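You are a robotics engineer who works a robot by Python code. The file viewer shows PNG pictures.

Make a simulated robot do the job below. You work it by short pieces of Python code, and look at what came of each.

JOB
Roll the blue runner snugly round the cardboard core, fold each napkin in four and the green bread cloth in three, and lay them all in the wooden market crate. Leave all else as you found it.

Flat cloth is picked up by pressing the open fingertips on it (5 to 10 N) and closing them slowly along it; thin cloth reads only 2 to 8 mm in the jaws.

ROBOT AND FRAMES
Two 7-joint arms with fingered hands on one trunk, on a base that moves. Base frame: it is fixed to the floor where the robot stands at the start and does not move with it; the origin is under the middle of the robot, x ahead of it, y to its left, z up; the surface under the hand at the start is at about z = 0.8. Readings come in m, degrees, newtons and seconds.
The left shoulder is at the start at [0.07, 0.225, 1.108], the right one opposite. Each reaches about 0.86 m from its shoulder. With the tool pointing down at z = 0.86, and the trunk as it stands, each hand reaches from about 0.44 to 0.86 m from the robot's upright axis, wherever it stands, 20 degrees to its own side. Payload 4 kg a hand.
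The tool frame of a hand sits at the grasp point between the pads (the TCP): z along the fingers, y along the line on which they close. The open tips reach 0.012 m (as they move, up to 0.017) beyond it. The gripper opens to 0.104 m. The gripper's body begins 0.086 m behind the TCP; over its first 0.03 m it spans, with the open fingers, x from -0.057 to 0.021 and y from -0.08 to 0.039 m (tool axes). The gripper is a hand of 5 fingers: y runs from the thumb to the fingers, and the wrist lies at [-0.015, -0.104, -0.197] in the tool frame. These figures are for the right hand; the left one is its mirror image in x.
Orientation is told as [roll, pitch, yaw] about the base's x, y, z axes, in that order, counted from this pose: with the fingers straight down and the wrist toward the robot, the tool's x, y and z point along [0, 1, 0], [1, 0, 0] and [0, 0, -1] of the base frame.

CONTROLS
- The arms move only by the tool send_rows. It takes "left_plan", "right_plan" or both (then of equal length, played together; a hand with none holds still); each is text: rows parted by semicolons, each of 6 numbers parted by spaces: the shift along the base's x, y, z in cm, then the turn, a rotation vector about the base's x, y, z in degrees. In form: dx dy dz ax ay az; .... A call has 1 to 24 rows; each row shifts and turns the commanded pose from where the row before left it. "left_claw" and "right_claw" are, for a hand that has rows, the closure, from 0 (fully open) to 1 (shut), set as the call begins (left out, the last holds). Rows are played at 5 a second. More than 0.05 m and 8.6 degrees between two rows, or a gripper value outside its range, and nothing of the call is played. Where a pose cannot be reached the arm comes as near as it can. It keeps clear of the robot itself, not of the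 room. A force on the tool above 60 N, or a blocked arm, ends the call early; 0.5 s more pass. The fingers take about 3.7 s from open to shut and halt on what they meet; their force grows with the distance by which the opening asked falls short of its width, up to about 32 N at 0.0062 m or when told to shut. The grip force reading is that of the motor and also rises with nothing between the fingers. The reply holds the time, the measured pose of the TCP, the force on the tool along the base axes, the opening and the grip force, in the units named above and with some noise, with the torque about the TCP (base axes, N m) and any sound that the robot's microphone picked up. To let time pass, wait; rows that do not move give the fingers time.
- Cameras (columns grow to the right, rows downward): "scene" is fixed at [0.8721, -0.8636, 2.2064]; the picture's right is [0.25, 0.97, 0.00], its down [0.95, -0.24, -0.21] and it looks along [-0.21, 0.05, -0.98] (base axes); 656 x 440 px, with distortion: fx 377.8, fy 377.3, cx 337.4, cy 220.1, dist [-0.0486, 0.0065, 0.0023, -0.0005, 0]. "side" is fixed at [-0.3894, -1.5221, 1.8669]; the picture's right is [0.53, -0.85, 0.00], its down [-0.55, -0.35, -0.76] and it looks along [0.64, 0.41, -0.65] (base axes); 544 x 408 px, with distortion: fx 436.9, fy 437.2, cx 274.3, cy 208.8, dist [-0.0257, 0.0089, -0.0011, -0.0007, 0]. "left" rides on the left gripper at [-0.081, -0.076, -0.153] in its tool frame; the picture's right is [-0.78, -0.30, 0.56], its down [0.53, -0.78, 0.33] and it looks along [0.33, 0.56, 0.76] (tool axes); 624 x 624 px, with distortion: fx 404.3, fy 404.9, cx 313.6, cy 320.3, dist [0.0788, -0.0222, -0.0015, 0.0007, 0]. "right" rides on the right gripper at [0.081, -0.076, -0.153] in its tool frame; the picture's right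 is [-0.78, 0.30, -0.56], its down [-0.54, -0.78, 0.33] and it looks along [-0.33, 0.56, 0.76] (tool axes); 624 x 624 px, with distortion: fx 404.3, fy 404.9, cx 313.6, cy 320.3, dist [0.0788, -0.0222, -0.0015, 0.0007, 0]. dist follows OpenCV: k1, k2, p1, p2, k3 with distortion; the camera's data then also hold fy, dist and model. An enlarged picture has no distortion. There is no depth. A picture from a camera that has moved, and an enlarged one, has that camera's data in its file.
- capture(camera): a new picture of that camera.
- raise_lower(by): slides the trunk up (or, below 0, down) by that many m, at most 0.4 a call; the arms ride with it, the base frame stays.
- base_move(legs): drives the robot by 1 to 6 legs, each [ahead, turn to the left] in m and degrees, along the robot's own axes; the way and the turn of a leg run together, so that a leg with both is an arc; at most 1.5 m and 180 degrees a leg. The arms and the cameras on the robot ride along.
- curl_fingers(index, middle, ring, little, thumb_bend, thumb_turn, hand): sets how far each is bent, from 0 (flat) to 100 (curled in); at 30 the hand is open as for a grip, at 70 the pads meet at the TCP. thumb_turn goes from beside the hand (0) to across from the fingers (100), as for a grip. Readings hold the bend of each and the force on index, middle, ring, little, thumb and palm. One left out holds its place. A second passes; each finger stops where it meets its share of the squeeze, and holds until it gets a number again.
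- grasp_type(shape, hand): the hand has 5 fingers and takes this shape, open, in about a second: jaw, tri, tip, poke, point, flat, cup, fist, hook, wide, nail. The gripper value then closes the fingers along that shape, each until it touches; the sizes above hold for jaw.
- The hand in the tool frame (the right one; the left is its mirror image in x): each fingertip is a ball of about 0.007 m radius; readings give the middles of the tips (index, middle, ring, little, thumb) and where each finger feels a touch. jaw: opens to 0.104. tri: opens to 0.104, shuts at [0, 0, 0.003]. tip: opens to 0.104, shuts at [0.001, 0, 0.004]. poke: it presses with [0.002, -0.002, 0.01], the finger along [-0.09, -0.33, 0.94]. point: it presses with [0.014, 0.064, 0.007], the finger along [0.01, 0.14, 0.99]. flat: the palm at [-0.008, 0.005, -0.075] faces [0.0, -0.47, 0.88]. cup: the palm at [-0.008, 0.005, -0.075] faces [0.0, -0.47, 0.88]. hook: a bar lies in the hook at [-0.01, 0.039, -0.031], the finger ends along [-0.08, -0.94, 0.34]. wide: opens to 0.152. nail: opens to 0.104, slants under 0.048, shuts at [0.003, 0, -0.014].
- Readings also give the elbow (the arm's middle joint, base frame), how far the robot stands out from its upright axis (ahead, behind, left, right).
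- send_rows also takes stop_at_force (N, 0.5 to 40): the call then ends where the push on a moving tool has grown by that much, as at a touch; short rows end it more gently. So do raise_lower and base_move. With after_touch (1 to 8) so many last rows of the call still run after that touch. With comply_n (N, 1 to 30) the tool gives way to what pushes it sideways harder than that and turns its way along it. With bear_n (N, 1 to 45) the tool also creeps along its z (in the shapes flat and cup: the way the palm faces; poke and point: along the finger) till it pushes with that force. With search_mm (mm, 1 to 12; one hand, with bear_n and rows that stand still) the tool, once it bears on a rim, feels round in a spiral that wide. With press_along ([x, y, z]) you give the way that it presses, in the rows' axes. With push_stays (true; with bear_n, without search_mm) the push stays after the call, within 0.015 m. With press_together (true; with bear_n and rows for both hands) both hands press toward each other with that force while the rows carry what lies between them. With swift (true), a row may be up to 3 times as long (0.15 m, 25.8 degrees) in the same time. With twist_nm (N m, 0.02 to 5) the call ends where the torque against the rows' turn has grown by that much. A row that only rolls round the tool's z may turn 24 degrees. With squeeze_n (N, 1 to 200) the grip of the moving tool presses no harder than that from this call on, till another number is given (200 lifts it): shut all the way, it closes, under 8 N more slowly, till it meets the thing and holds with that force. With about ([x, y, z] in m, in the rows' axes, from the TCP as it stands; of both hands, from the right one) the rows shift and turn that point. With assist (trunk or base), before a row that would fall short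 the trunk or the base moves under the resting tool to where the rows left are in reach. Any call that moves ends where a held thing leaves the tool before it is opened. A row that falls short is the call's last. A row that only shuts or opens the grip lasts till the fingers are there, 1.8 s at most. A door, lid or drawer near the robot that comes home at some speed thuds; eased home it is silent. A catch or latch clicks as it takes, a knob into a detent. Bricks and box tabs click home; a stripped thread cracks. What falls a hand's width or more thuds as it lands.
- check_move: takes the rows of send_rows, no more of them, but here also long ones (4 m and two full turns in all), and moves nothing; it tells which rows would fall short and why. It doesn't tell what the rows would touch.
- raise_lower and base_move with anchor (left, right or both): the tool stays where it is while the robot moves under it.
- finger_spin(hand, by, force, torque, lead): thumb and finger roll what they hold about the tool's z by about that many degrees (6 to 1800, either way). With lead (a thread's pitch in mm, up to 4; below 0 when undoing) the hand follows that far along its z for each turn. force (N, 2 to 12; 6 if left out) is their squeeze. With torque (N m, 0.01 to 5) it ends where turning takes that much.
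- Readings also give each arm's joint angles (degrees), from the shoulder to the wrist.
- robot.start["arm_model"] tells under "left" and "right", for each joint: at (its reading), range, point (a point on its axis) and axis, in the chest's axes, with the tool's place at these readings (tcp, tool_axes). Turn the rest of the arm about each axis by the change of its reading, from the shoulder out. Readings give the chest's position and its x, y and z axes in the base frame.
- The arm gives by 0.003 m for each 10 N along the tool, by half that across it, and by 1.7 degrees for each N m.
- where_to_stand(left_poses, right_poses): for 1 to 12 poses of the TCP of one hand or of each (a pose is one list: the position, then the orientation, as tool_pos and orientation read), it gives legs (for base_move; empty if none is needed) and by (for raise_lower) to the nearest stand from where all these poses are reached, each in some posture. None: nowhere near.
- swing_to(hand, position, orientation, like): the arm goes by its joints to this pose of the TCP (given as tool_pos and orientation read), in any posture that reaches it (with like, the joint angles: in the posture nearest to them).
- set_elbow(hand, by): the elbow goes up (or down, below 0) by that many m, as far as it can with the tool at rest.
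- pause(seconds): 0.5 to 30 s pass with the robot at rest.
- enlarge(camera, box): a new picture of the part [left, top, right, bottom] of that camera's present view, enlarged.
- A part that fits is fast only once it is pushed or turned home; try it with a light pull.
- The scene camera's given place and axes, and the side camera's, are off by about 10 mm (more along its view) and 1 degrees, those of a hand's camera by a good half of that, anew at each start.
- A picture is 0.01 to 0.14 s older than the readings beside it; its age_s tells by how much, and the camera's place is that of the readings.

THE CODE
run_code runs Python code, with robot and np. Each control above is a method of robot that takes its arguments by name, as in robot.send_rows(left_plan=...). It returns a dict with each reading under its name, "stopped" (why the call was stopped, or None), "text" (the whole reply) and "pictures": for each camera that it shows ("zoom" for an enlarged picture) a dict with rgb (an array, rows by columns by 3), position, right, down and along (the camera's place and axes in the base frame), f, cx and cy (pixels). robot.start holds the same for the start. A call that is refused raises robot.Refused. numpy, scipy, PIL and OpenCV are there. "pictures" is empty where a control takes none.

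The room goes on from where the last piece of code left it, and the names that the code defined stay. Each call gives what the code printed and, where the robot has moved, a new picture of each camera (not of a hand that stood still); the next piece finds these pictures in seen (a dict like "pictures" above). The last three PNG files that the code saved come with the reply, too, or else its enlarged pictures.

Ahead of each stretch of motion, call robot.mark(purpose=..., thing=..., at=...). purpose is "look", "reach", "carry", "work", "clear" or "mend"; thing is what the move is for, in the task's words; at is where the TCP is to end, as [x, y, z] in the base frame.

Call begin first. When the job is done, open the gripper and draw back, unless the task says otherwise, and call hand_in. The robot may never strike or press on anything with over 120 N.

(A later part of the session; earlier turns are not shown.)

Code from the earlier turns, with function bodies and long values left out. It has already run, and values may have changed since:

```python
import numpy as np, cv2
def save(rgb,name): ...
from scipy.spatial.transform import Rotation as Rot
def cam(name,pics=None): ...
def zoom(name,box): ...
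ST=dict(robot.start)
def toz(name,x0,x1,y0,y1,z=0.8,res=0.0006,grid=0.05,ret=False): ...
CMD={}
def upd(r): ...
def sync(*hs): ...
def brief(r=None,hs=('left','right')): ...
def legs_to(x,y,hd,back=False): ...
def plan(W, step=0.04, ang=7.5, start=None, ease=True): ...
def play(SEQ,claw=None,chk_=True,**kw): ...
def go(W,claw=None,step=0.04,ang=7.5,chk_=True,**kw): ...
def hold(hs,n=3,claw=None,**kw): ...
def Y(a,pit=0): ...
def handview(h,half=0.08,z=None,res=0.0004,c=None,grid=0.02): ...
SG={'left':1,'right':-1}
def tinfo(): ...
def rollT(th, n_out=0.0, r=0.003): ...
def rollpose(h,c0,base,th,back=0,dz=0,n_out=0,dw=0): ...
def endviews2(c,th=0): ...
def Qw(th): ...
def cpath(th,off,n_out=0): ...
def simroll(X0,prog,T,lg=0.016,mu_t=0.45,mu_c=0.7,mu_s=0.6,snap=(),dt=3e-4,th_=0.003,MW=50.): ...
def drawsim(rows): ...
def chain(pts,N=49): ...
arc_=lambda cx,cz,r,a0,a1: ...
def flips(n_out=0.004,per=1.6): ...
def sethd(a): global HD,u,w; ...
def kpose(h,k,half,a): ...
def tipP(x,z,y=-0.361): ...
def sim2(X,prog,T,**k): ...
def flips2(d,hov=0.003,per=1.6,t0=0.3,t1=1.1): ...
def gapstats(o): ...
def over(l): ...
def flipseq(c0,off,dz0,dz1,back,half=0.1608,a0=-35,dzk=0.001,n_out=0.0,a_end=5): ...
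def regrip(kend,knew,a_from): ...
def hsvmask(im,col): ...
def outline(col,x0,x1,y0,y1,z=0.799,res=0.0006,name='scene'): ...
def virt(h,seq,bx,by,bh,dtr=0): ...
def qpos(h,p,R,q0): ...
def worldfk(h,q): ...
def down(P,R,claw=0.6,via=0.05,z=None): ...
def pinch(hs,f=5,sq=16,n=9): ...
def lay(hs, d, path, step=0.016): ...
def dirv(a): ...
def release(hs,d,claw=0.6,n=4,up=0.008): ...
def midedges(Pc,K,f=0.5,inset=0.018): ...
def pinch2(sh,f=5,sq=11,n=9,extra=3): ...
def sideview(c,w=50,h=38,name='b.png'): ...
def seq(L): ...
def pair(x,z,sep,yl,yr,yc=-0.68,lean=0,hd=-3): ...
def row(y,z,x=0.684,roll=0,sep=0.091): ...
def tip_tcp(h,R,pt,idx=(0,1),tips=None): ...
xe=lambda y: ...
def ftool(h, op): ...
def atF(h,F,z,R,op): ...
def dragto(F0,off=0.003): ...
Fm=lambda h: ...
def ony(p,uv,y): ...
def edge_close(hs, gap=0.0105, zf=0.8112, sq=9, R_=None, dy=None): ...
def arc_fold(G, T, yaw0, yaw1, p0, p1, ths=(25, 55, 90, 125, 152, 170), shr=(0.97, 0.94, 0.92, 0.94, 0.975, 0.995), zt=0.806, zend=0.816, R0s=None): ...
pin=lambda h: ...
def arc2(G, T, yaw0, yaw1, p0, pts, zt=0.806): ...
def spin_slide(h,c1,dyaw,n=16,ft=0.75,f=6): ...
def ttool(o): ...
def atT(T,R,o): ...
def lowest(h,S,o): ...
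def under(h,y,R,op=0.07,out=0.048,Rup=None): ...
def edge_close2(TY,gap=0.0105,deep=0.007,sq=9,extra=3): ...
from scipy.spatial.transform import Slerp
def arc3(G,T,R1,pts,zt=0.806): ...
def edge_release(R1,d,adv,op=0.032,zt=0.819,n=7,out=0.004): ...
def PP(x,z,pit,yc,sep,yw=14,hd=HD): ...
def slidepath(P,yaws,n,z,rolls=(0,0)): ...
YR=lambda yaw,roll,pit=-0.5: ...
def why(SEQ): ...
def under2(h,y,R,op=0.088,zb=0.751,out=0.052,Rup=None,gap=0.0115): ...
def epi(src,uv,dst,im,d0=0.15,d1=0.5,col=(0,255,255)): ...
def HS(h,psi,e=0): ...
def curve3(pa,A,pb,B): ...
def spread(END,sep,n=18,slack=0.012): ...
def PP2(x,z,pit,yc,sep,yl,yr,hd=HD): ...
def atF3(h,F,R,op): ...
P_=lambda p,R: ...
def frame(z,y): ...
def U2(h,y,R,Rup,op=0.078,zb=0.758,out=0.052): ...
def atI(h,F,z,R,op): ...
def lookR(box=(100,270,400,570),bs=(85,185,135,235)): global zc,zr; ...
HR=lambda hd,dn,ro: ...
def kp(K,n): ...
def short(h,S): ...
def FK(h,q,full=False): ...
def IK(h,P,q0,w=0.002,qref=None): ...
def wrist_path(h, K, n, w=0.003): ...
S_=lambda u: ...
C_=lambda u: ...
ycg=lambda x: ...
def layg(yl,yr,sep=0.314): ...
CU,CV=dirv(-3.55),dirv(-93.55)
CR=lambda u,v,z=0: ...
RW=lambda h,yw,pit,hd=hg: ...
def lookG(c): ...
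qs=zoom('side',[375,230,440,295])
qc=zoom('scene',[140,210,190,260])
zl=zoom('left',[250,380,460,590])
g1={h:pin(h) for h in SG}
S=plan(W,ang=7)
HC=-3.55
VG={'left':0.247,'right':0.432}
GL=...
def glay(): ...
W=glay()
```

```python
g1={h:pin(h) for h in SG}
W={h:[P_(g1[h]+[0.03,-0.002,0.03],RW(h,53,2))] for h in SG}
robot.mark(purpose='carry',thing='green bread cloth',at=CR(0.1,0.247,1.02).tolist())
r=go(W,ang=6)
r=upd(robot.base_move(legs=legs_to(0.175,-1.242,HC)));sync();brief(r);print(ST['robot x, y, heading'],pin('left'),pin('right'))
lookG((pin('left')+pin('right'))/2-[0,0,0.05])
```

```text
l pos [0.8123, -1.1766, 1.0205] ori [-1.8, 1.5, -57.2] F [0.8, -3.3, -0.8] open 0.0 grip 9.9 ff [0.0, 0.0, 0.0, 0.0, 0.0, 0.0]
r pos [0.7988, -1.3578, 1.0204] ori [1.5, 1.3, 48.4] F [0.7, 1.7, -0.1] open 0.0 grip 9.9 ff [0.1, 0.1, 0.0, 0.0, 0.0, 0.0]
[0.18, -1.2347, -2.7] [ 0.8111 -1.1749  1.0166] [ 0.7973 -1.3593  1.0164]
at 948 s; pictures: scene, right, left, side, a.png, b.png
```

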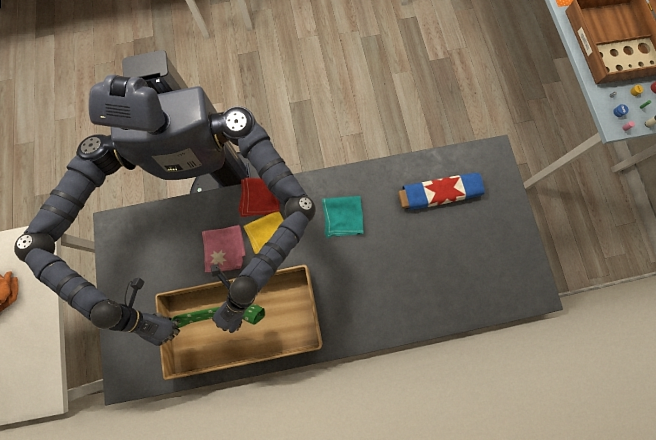

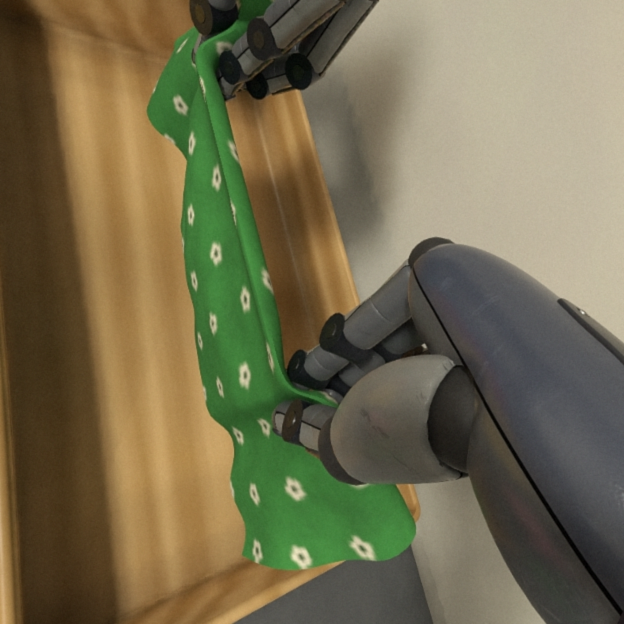

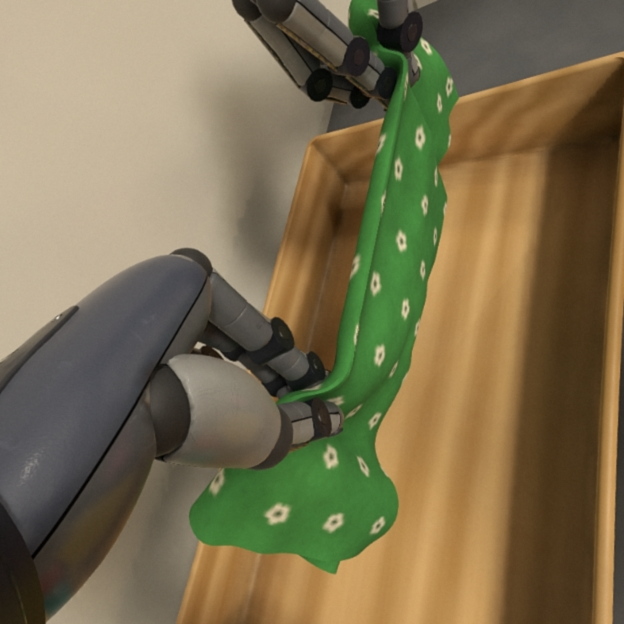

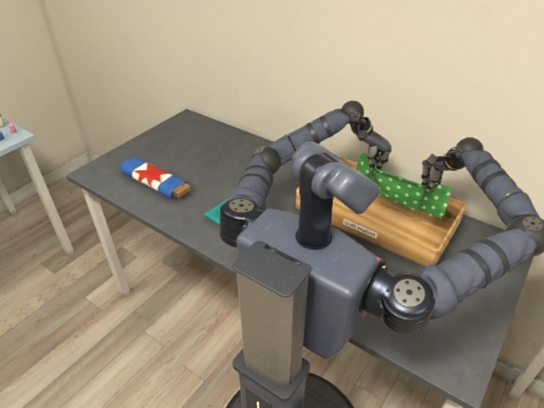

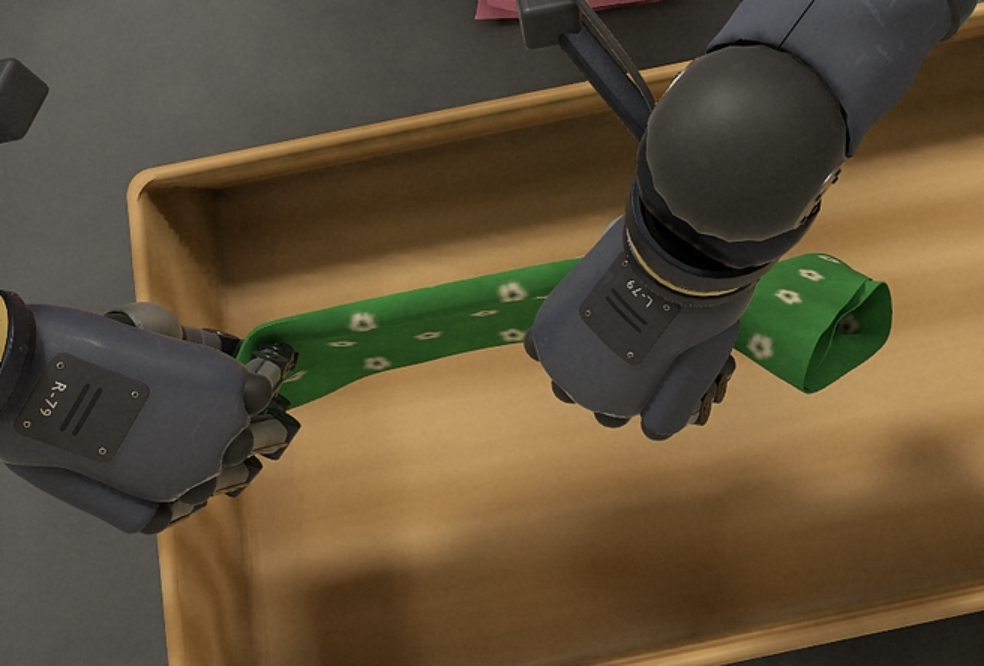

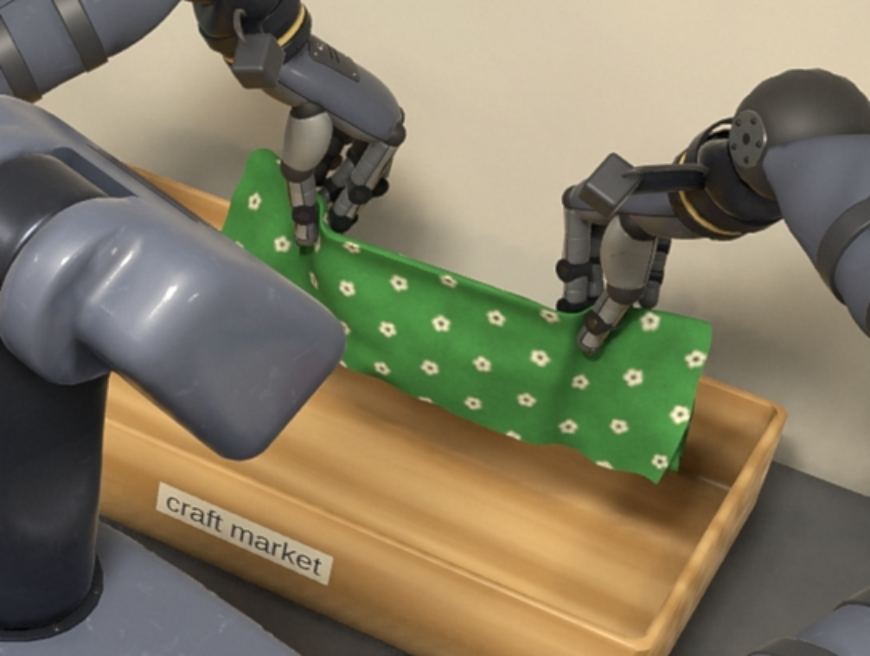

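```python
GL=[(0.215,0.985,52,-2),(0.240,0.928,52,-6),(0.230,0.900,50,-10),(0.205,0.868,46,-15),(0.178,0.842,40,-19),(0.155,0.827,34,-22)]
W=glay();S=plan(W,step=0.018,ang=4);print(len(S['left']),why(S))
if why(S)=='ok':
    robot.mark(purpose='carry',thing='green bread cloth',at=W['left'][-1][0].tolist())
    r=play(S);brief(r);print(pin('left'),pin('right'))
    lookG(CR(0.17,0.33,0.83))
```

```text
19 ok
l pos [0.8573, -1.1915, 0.832] ori [12.7, -18.2, -39.6] F [0.3, -2.7, 0.6] open 0.0 grip 4.8 ff [0.1, 0.0, 0.1, 0.1, 0.0, 0.0]
r pos [0.8458, -1.3739, 0.8313] ori [-12.8, -17.9, 32.6] F [-0.2, -1.4, 0.1] open 0.0 grip 4.6 ff [0.1, 0.0, 0.1, 0.0, 0.1, 0.0]
   left joints allow a turn about the tool's z of : [120.0, -140.0]
   right joints allow a turn about the tool's z of : [180.0, -20.0]
[ 0.8573 -1.1904  0.8277] [ 0.8457 -1.375   0.827 ]
at 953 s; pictures: scene, right, left, side, a.png, b.png
```

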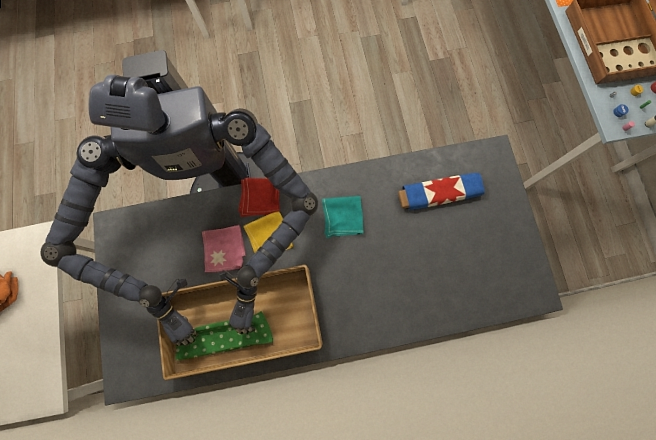

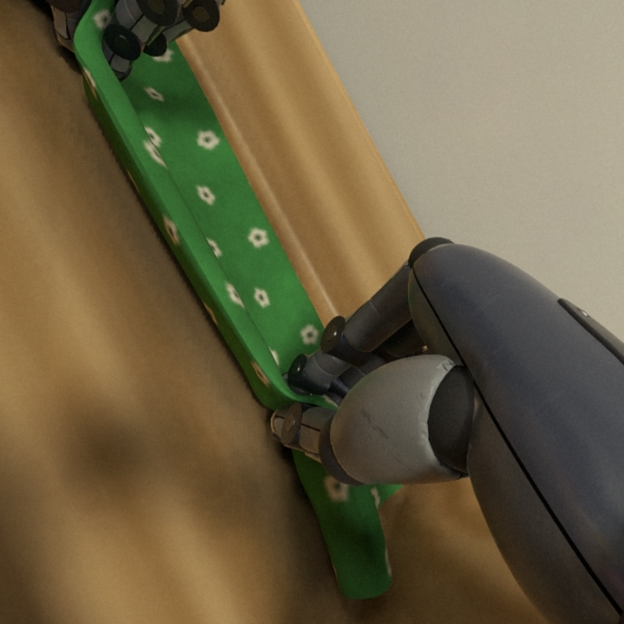

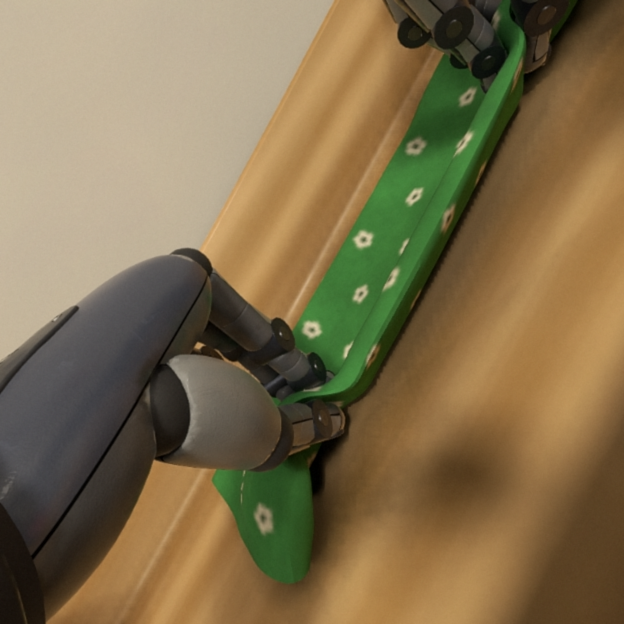

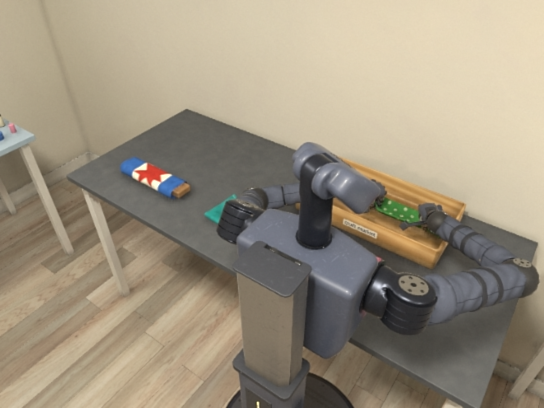

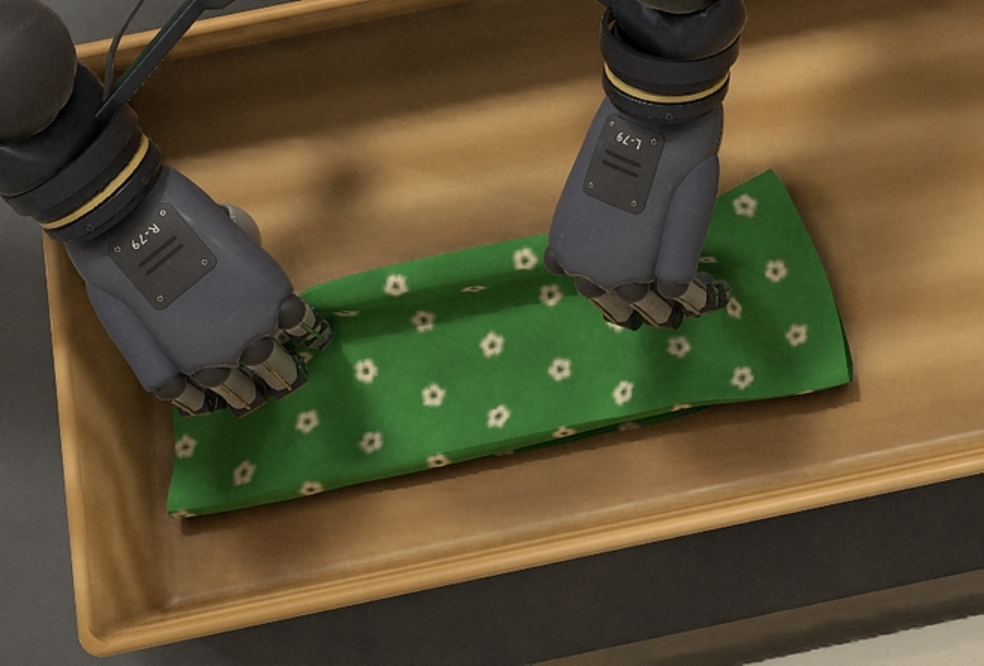

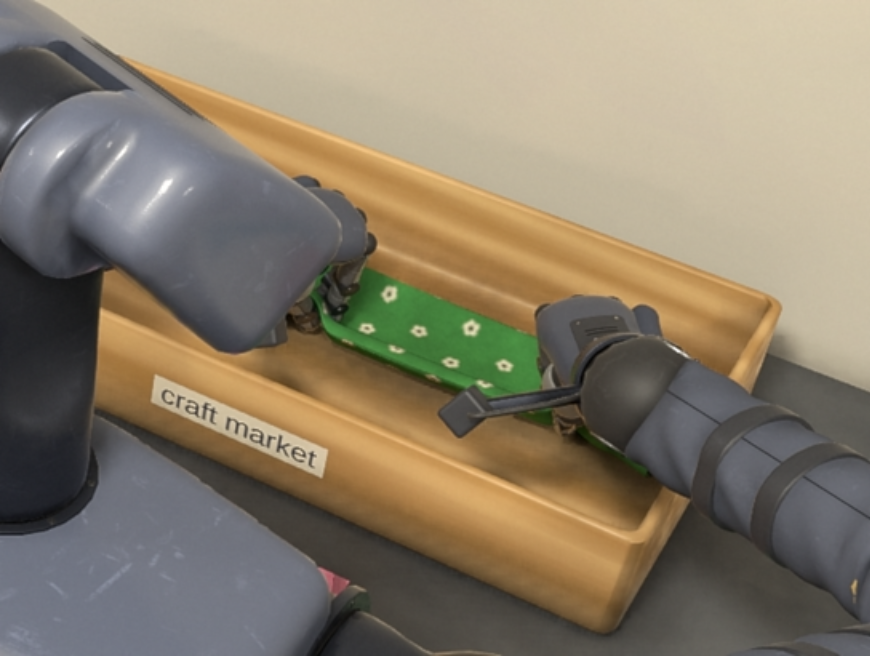

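```python
def lay_release(R1,d,back,op=0.034,zf=0.824,n=7):
    # fingers stay low and draw back by `back`, thumb opens away
    S={}
    for h in R1:
        p,R=CMD[h];F0=p+R@ftool(h,0);S[h]=[];sl=Slerp([0,1],Rot.from_matrix([R,R1[h]]))
        for i in range(n):
            f=(i+1)/n;o=min(op,0.0056*(i+1));Ri=sl(f).as_matrix();g=max(0,(i-0.5)/(n-1.5))
            F=F0-d*back*g;F[2]=F0[2]+(zf-F0[2])*f
            S[h].append(atF3(h,F,Ri,o))
    return S
S=lay_release({h:RW(h,26,-3,HC) for h in SG},CU,0.016,op=0.03,zf=0.827,n=6)
for h in SG: print([(p+R@ttool(min(0.03,0.0056*(i+1)))).round(3).tolist() for i,(p,R) in enumerate(S[h])])
robot.mark(purpose='clear',thing='green bread cloth',at=S['left'][-1][0].tolist())
r=play(S,claw=1-0.03/0.103);brief(r)
r=go({h:[(CMD[h][0]+[0,0,0.02],CMD[h][1])] for h in SG},step=0.012)
lookG(CR(0.17,0.33,0.83))
def cview(name='a.png',cam_='scene',z=0.815):
    im=toz(cam_,0.66,1.02,-1.50,-0.91,z=z,res=0.0006);save(im,name);return im
cview('c.png')
```

```text
[[0.846, -1.183, 0.823], [0.839, -1.18, 0.823], [0.831, -1.177, 0.823], [0.822, -1.174, 0.823], [0.813, -1.172, 0.824], [0.807, -1.172, 0.825]]
[[0.834, -1.383, 0.823], [0.827, -1.385, 0.823], [0.818, -1.386, 0.823], [0.809, -1.388, 0.823], [0.799, -1.389, 0.824], [0.794, -1.389, 0.825]]
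l pos [0.8265, -1.1818, 0.8303] ori [1.5, -2.5, -29.7] F [-0.3, -0.2, 0.2] open 0.0304 grip 0.1 ff [0.1, 0.0, 0.1, 0.0, 0.0, 0.0]
r pos [0.8145, -1.3794, 0.8299] ori [-1.4, -2.7, 22.8] F [0.0, -1.4, -0.2] open 0.03 grip 0.0 ff [0.0, 0.0, 0.0, 0.1, 0.1, 0.0]
   left joints allow a turn about the tool's z of : [90.0, -130.0]
   right joints allow a turn about the tool's z of : [140.0, -100.0]
at 956 s; pictures: scene, right, left, side, a.png, b.png, c.png
```

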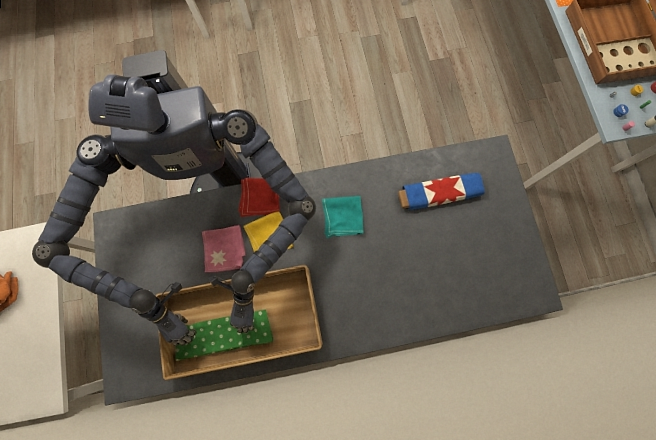

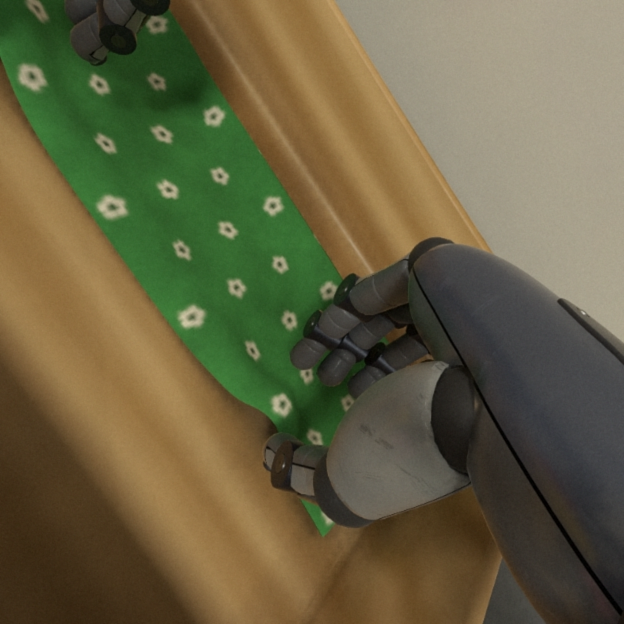

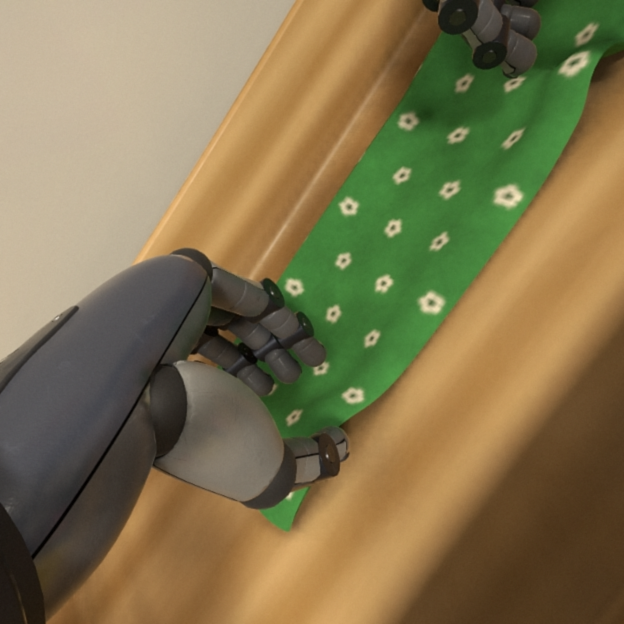

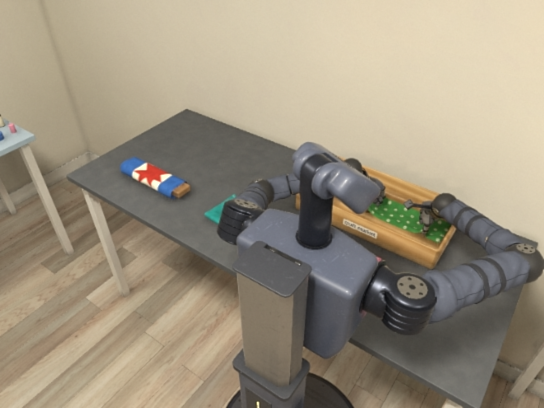

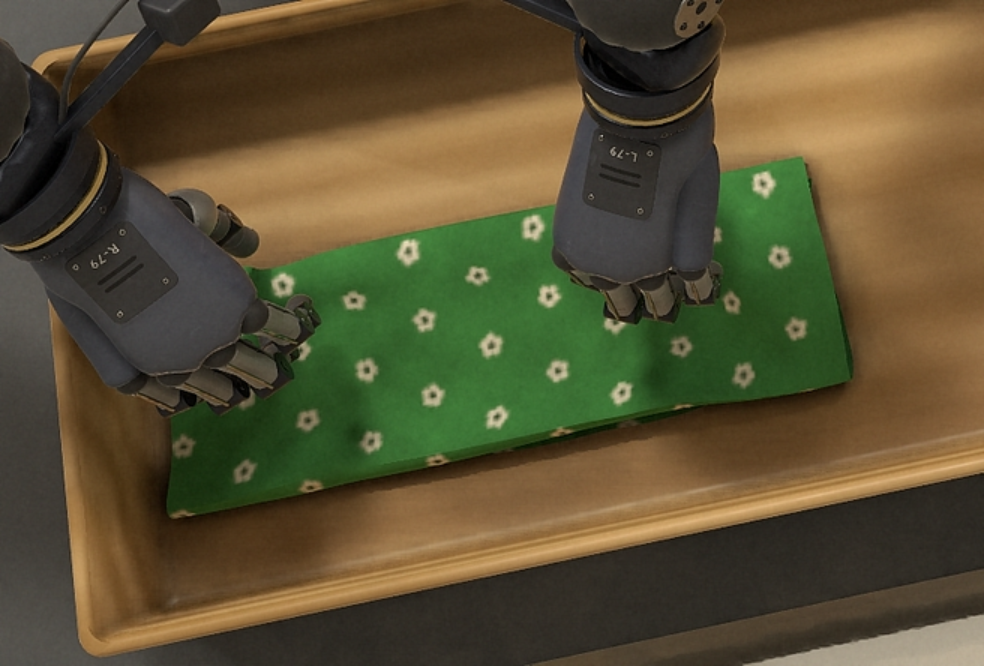

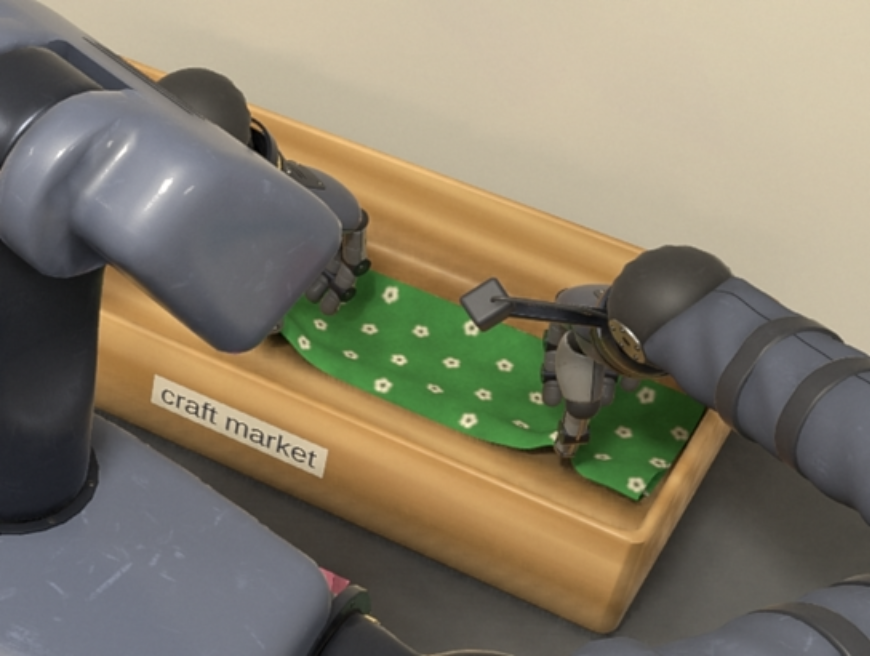

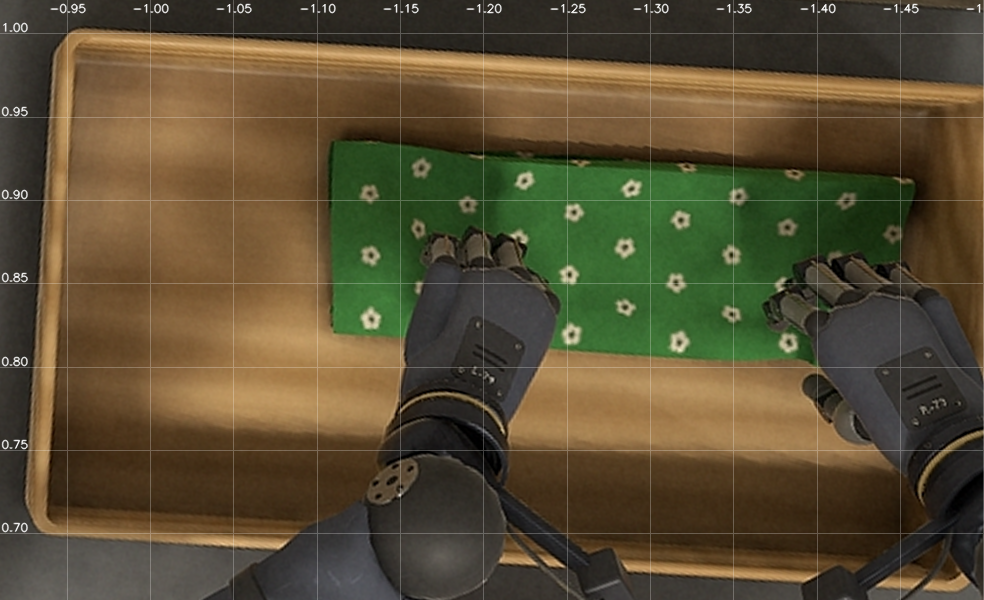

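```python
VP={'left':0.252,'right':0.425};RP={h:Y(HC-SG[h]*17,-0.5) for h in SG}
W={h:[(CR(0.16,VP[h],0.842),RP[h]),(CR(0.171,VP[h],0.8215),RP[h])] for h in SG}
robot.mark(purpose='work',thing='green bread cloth',at=CR(0.203,0.252,0.82).tolist())
r=go(W,step=0.014)
for i in range(3):
    r=hold(list(SG),3,bear_n=4.5);sync()
    if min(ST[h+'_ft_force'][2] for h in SG)>3: break
brief(r)
S={h:spin_slide(h,(CMD[h][0]+CU*0.033)[:2],0,n=5,ft=1.0)[h] for h in SG}
r=play(S,bear_n=4.5);sync();brief(r)
robot.mark(purpose='clear',thing='green bread cloth',at=CR(0.1,0.25,0.96).tolist())
W={h:[(CMD[h][0]+[0,0,0.025],CMD[h][1]),(CMD[h][0]-CU*0.05+[0,0,0.10],Y(HC-SG[h]*17,-6)),(CMD[h][0]-CU*0.17+[0,0,0.135],Y(HC-SG[h]*17,-10))] for h in SG}
r=go(W,step=0.035);brief(r)
cview('a.png');save(toz('scene',0.25,0.72,-1.35,-0.62,res=0.0007),'b.png')
```

```text
l pos [0.8726, -1.1965, 0.8215] ori [-0.1, -0.7, -20.4] F [0.1, 1.1, 5.0] open 0.031 grip 0.1 ff [0.0, 0.0, 0.0, 0.0, 0.0, 0.1]
r pos [0.8612, -1.3692, 0.8212] ori [0.1, -0.4, 13.6] F [0.3, -1.7, 4.5] open 0.03 grip 0.1 ff [0.0, 0.1, 0.1, 0.0, 0.1, 0.1]
   left_mean force : [0.2, 0.87, 3.07]
   right_mean force : [0.21, -1.31, 3.23]
   left joints allow a turn about the tool's z of : [70.0, -90.0]
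   right joints allow a turn about the tool's z of : [100.0, -70.0]
l pos [0.9052, -1.1988, 0.8217] ori [-0.2, -0.6, -20.4] F [-1.8, 0.4, 6.1] open 0.0307 grip 0.0 ff [0.0, 0.0, 0.1, 0.0, 0.0, 0.0]
r pos [0.8939, -1.3711, 0.8201] ori [0.1, -0.4, 13.5] F [0.5, -0.4, 0.8] open 0.029 grip 5.9 ff [0.0, 0.0, 0.0, 0.1, 0.1, 0.0]
   left joints allow a turn about the tool's z of : [50.0, -70.0]
   right joints allow a turn about the tool's z of : [80.0, -50.0]
STOPPED stopped in row 3 (right hand): the held thing left the tool; the commanded pose is now the measured one
STOPPED stopped in row 3 (right hand): the held thing left the tool; the commanded pose is now the measured one
l pos [0.8936, -1.1974, 0.8762] ori [0.0, -2.3, -20.4] F [0.3, 0.3, 1.5] open 0.029 grip 0.0 ff [0.0, 0.0, 0.1, 0.0, 0.0, 0.0]
r pos [0.8829, -1.3707, 0.8771] ori [-0.1, -1.9, 13.5] F [0.6, -0.4, 0.0] open 0.0287 grip 0.0 ff [0.0, 0.0, 0.0, 0.1, 0.1, 0.0]
   left joints allow a turn about the tool's z of : [60.0, -90.0]
   right joints allow a turn about the tool's z of : [90.0, -60.0]
   stopped in row 3 (right hand) : the held thing left the tool; the commanded pose is now the measured one
at 961 s; pictures: scene, right, left, side, a.png, b.png
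```

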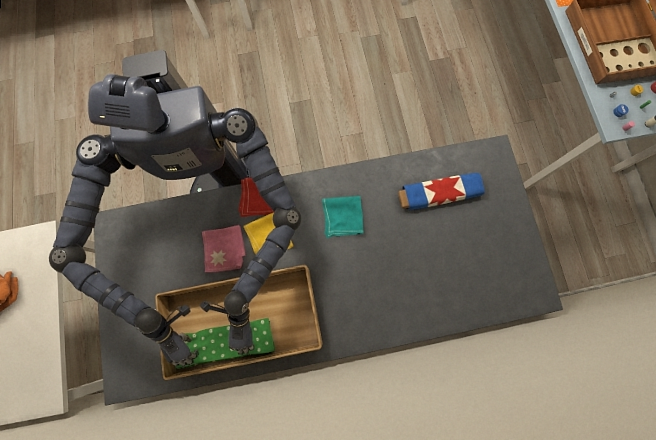

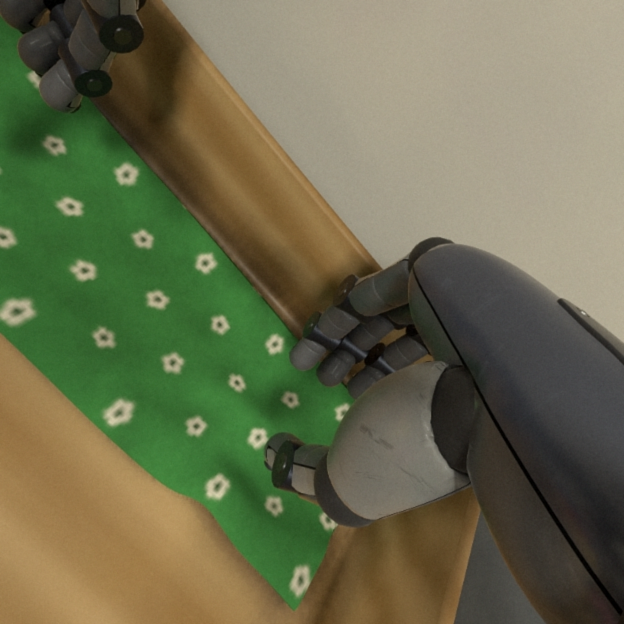

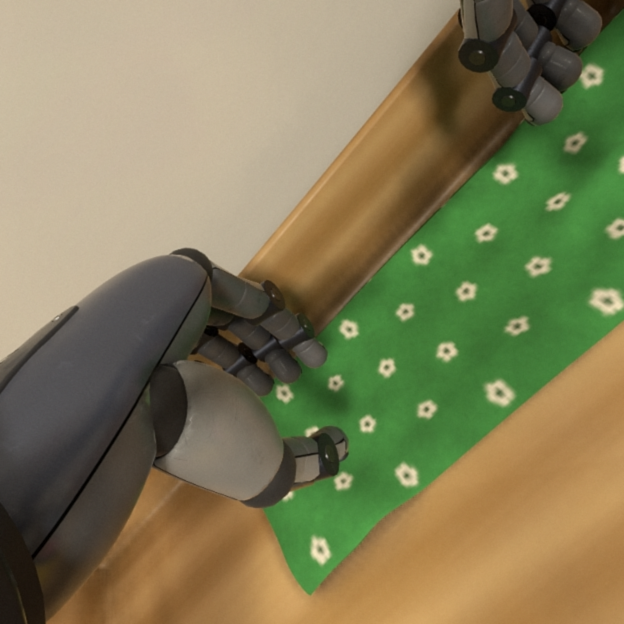

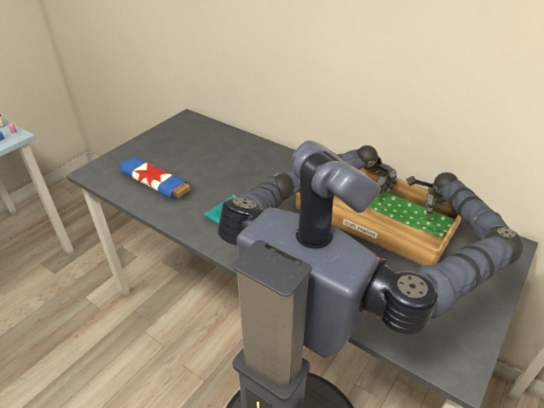

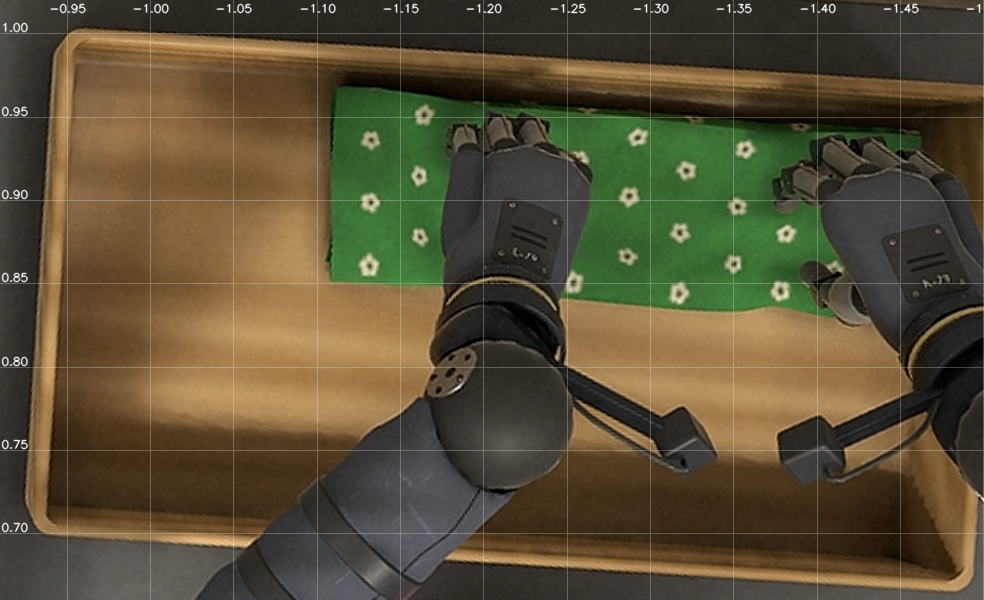

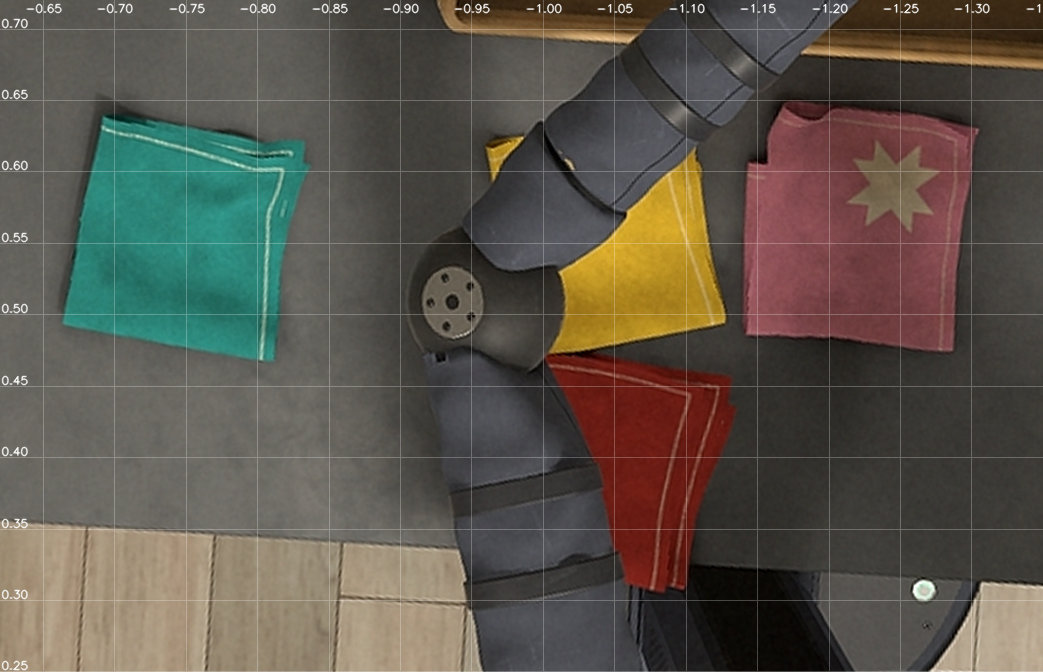

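```python
sync()
W={'left':[(CMD['left'][0]-CU*0.04+[0,0.01,0.05],Y(HC-15,-6)),(np.array([0.66,-1.045,0.945]),Y(HC-4,-22))],
   'right':[(CMD['right'][0]-CU*0.04+[0,-0.005,0.055],Y(HC+17,-6)),(np.array([0.70,-1.50,0.97]),Y(HC+12,-15))]}
robot.mark(purpose='reach',thing='red napkin',at=[0.37,-1.03,0.945])
r=go(W,claw={'left':1-0.08/0.103,'right':None},step=0.035)
r=upd(robot.base_move(legs=[[-0.30,0]]));sync();brief(r);print(ST['robot x, y, heading'])
save(toz('scene',0.25,0.72,-1.35,-0.62,res=0.0007),'a.png')
save(handview('left',0.12,0.805,0.0004,np.array([0.39,-1.04,0.8])),'b.png');cview('c.png')
```

```text
CHECK 10 rows: ['left hand would fall short: row 10 (row 10: joint 4 at its end (1 is at the shoulder); short by 0.005 m and 0.0 degrees; the last pose is in reach with the trunk moved by 0.05 m; with assist the robot looks for a place from which the rows are in reach)']
Traceback (most recent call last):
  File "code317", line 5, in <module>
    r=go(W,claw={'left':1-0.08/0.103,'right':None},step=0.035)
  File "code12", line 41, in go
    def go(W,claw=None,step=0.04,ang=7.5,chk_=True,**kw): return play(plan(W,step,ang),claw,chk_,**kw)
                                                                 ~~~~^^^^^^^^^^^^^^^^^^^^^^^^^^^^^^^^^
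  File "code12", line 28, in play
    if chk_ and not check(SEQ): raise RuntimeError('out of reach')
                                ^^^^^^^^^^^^^^^^^^^^^^^^^^^^^^^^^^
RuntimeError: out of reach
at 961 s; pictures: scene, side
```

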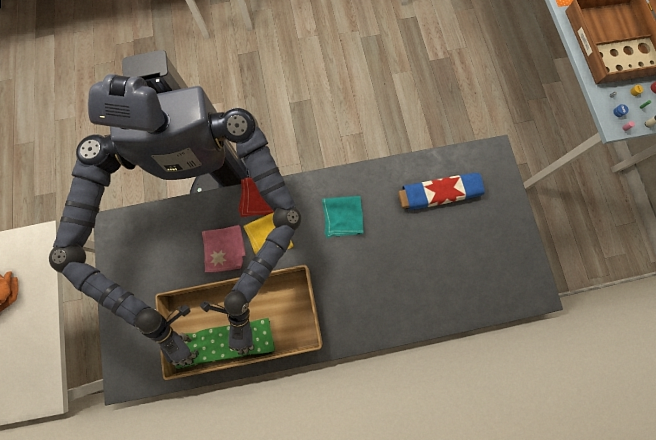

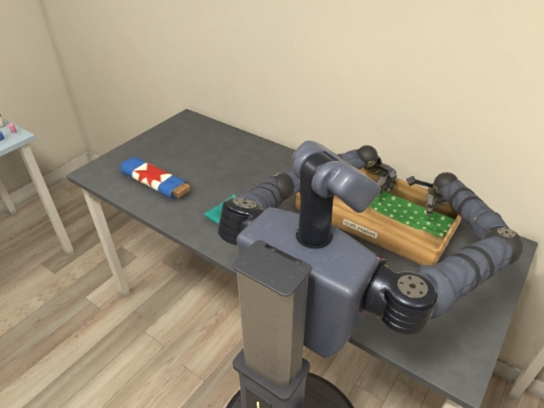

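```python
W={'left':[(CMD['left'][0]-CU*0.04+[0,0.01,0.05],Y(HC-15,-6)),(np.array([0.69,-1.05,0.935]),Y(HC-6,-20))],
   'right':[(CMD['right'][0]-CU*0.04+[0,-0.005,0.055],Y(HC+17,-6)),(np.array([0.72,-1.50,0.97]),Y(HC+12,-15))]}
r=go(W,claw={'left':1-0.08/0.103,'right':None},step=0.035)
r=upd(robot.base_move(legs=[[-0.32,0]]));sync();brief(r);print(ST['robot x, y, heading'])
save(toz('scene',0.25,0.72,-1.35,-0.62,res=0.0007),'a.png')
save(handview('left',0.12,0.805,0.0004,np.array([0.39,-1.04,0.8])),'b.png');cview('c.png')
```

```text
l pos [0.3721, -1.0338, 0.9362] ori [-0.1, -19.9, -9.4] F [1.1, -0.2, -0.5] open 0.0802 grip 0.0 ff [0.0, 0.0, 0.0, 0.0, 0.0, 0.1]
r pos [0.4028, -1.4839, 0.9708] ori [0.0, -15.1, 8.5] F [-0.4, -0.5, 1.0] open 0.0287 grip 0.1 ff [0.0, 0.0, 0.0, 0.0, 0.0, 0.0]
[-0.1373, -1.2196, -2.9]
at 966 s; pictures: scene, right, left, side, a.png, b.png, c.png
```

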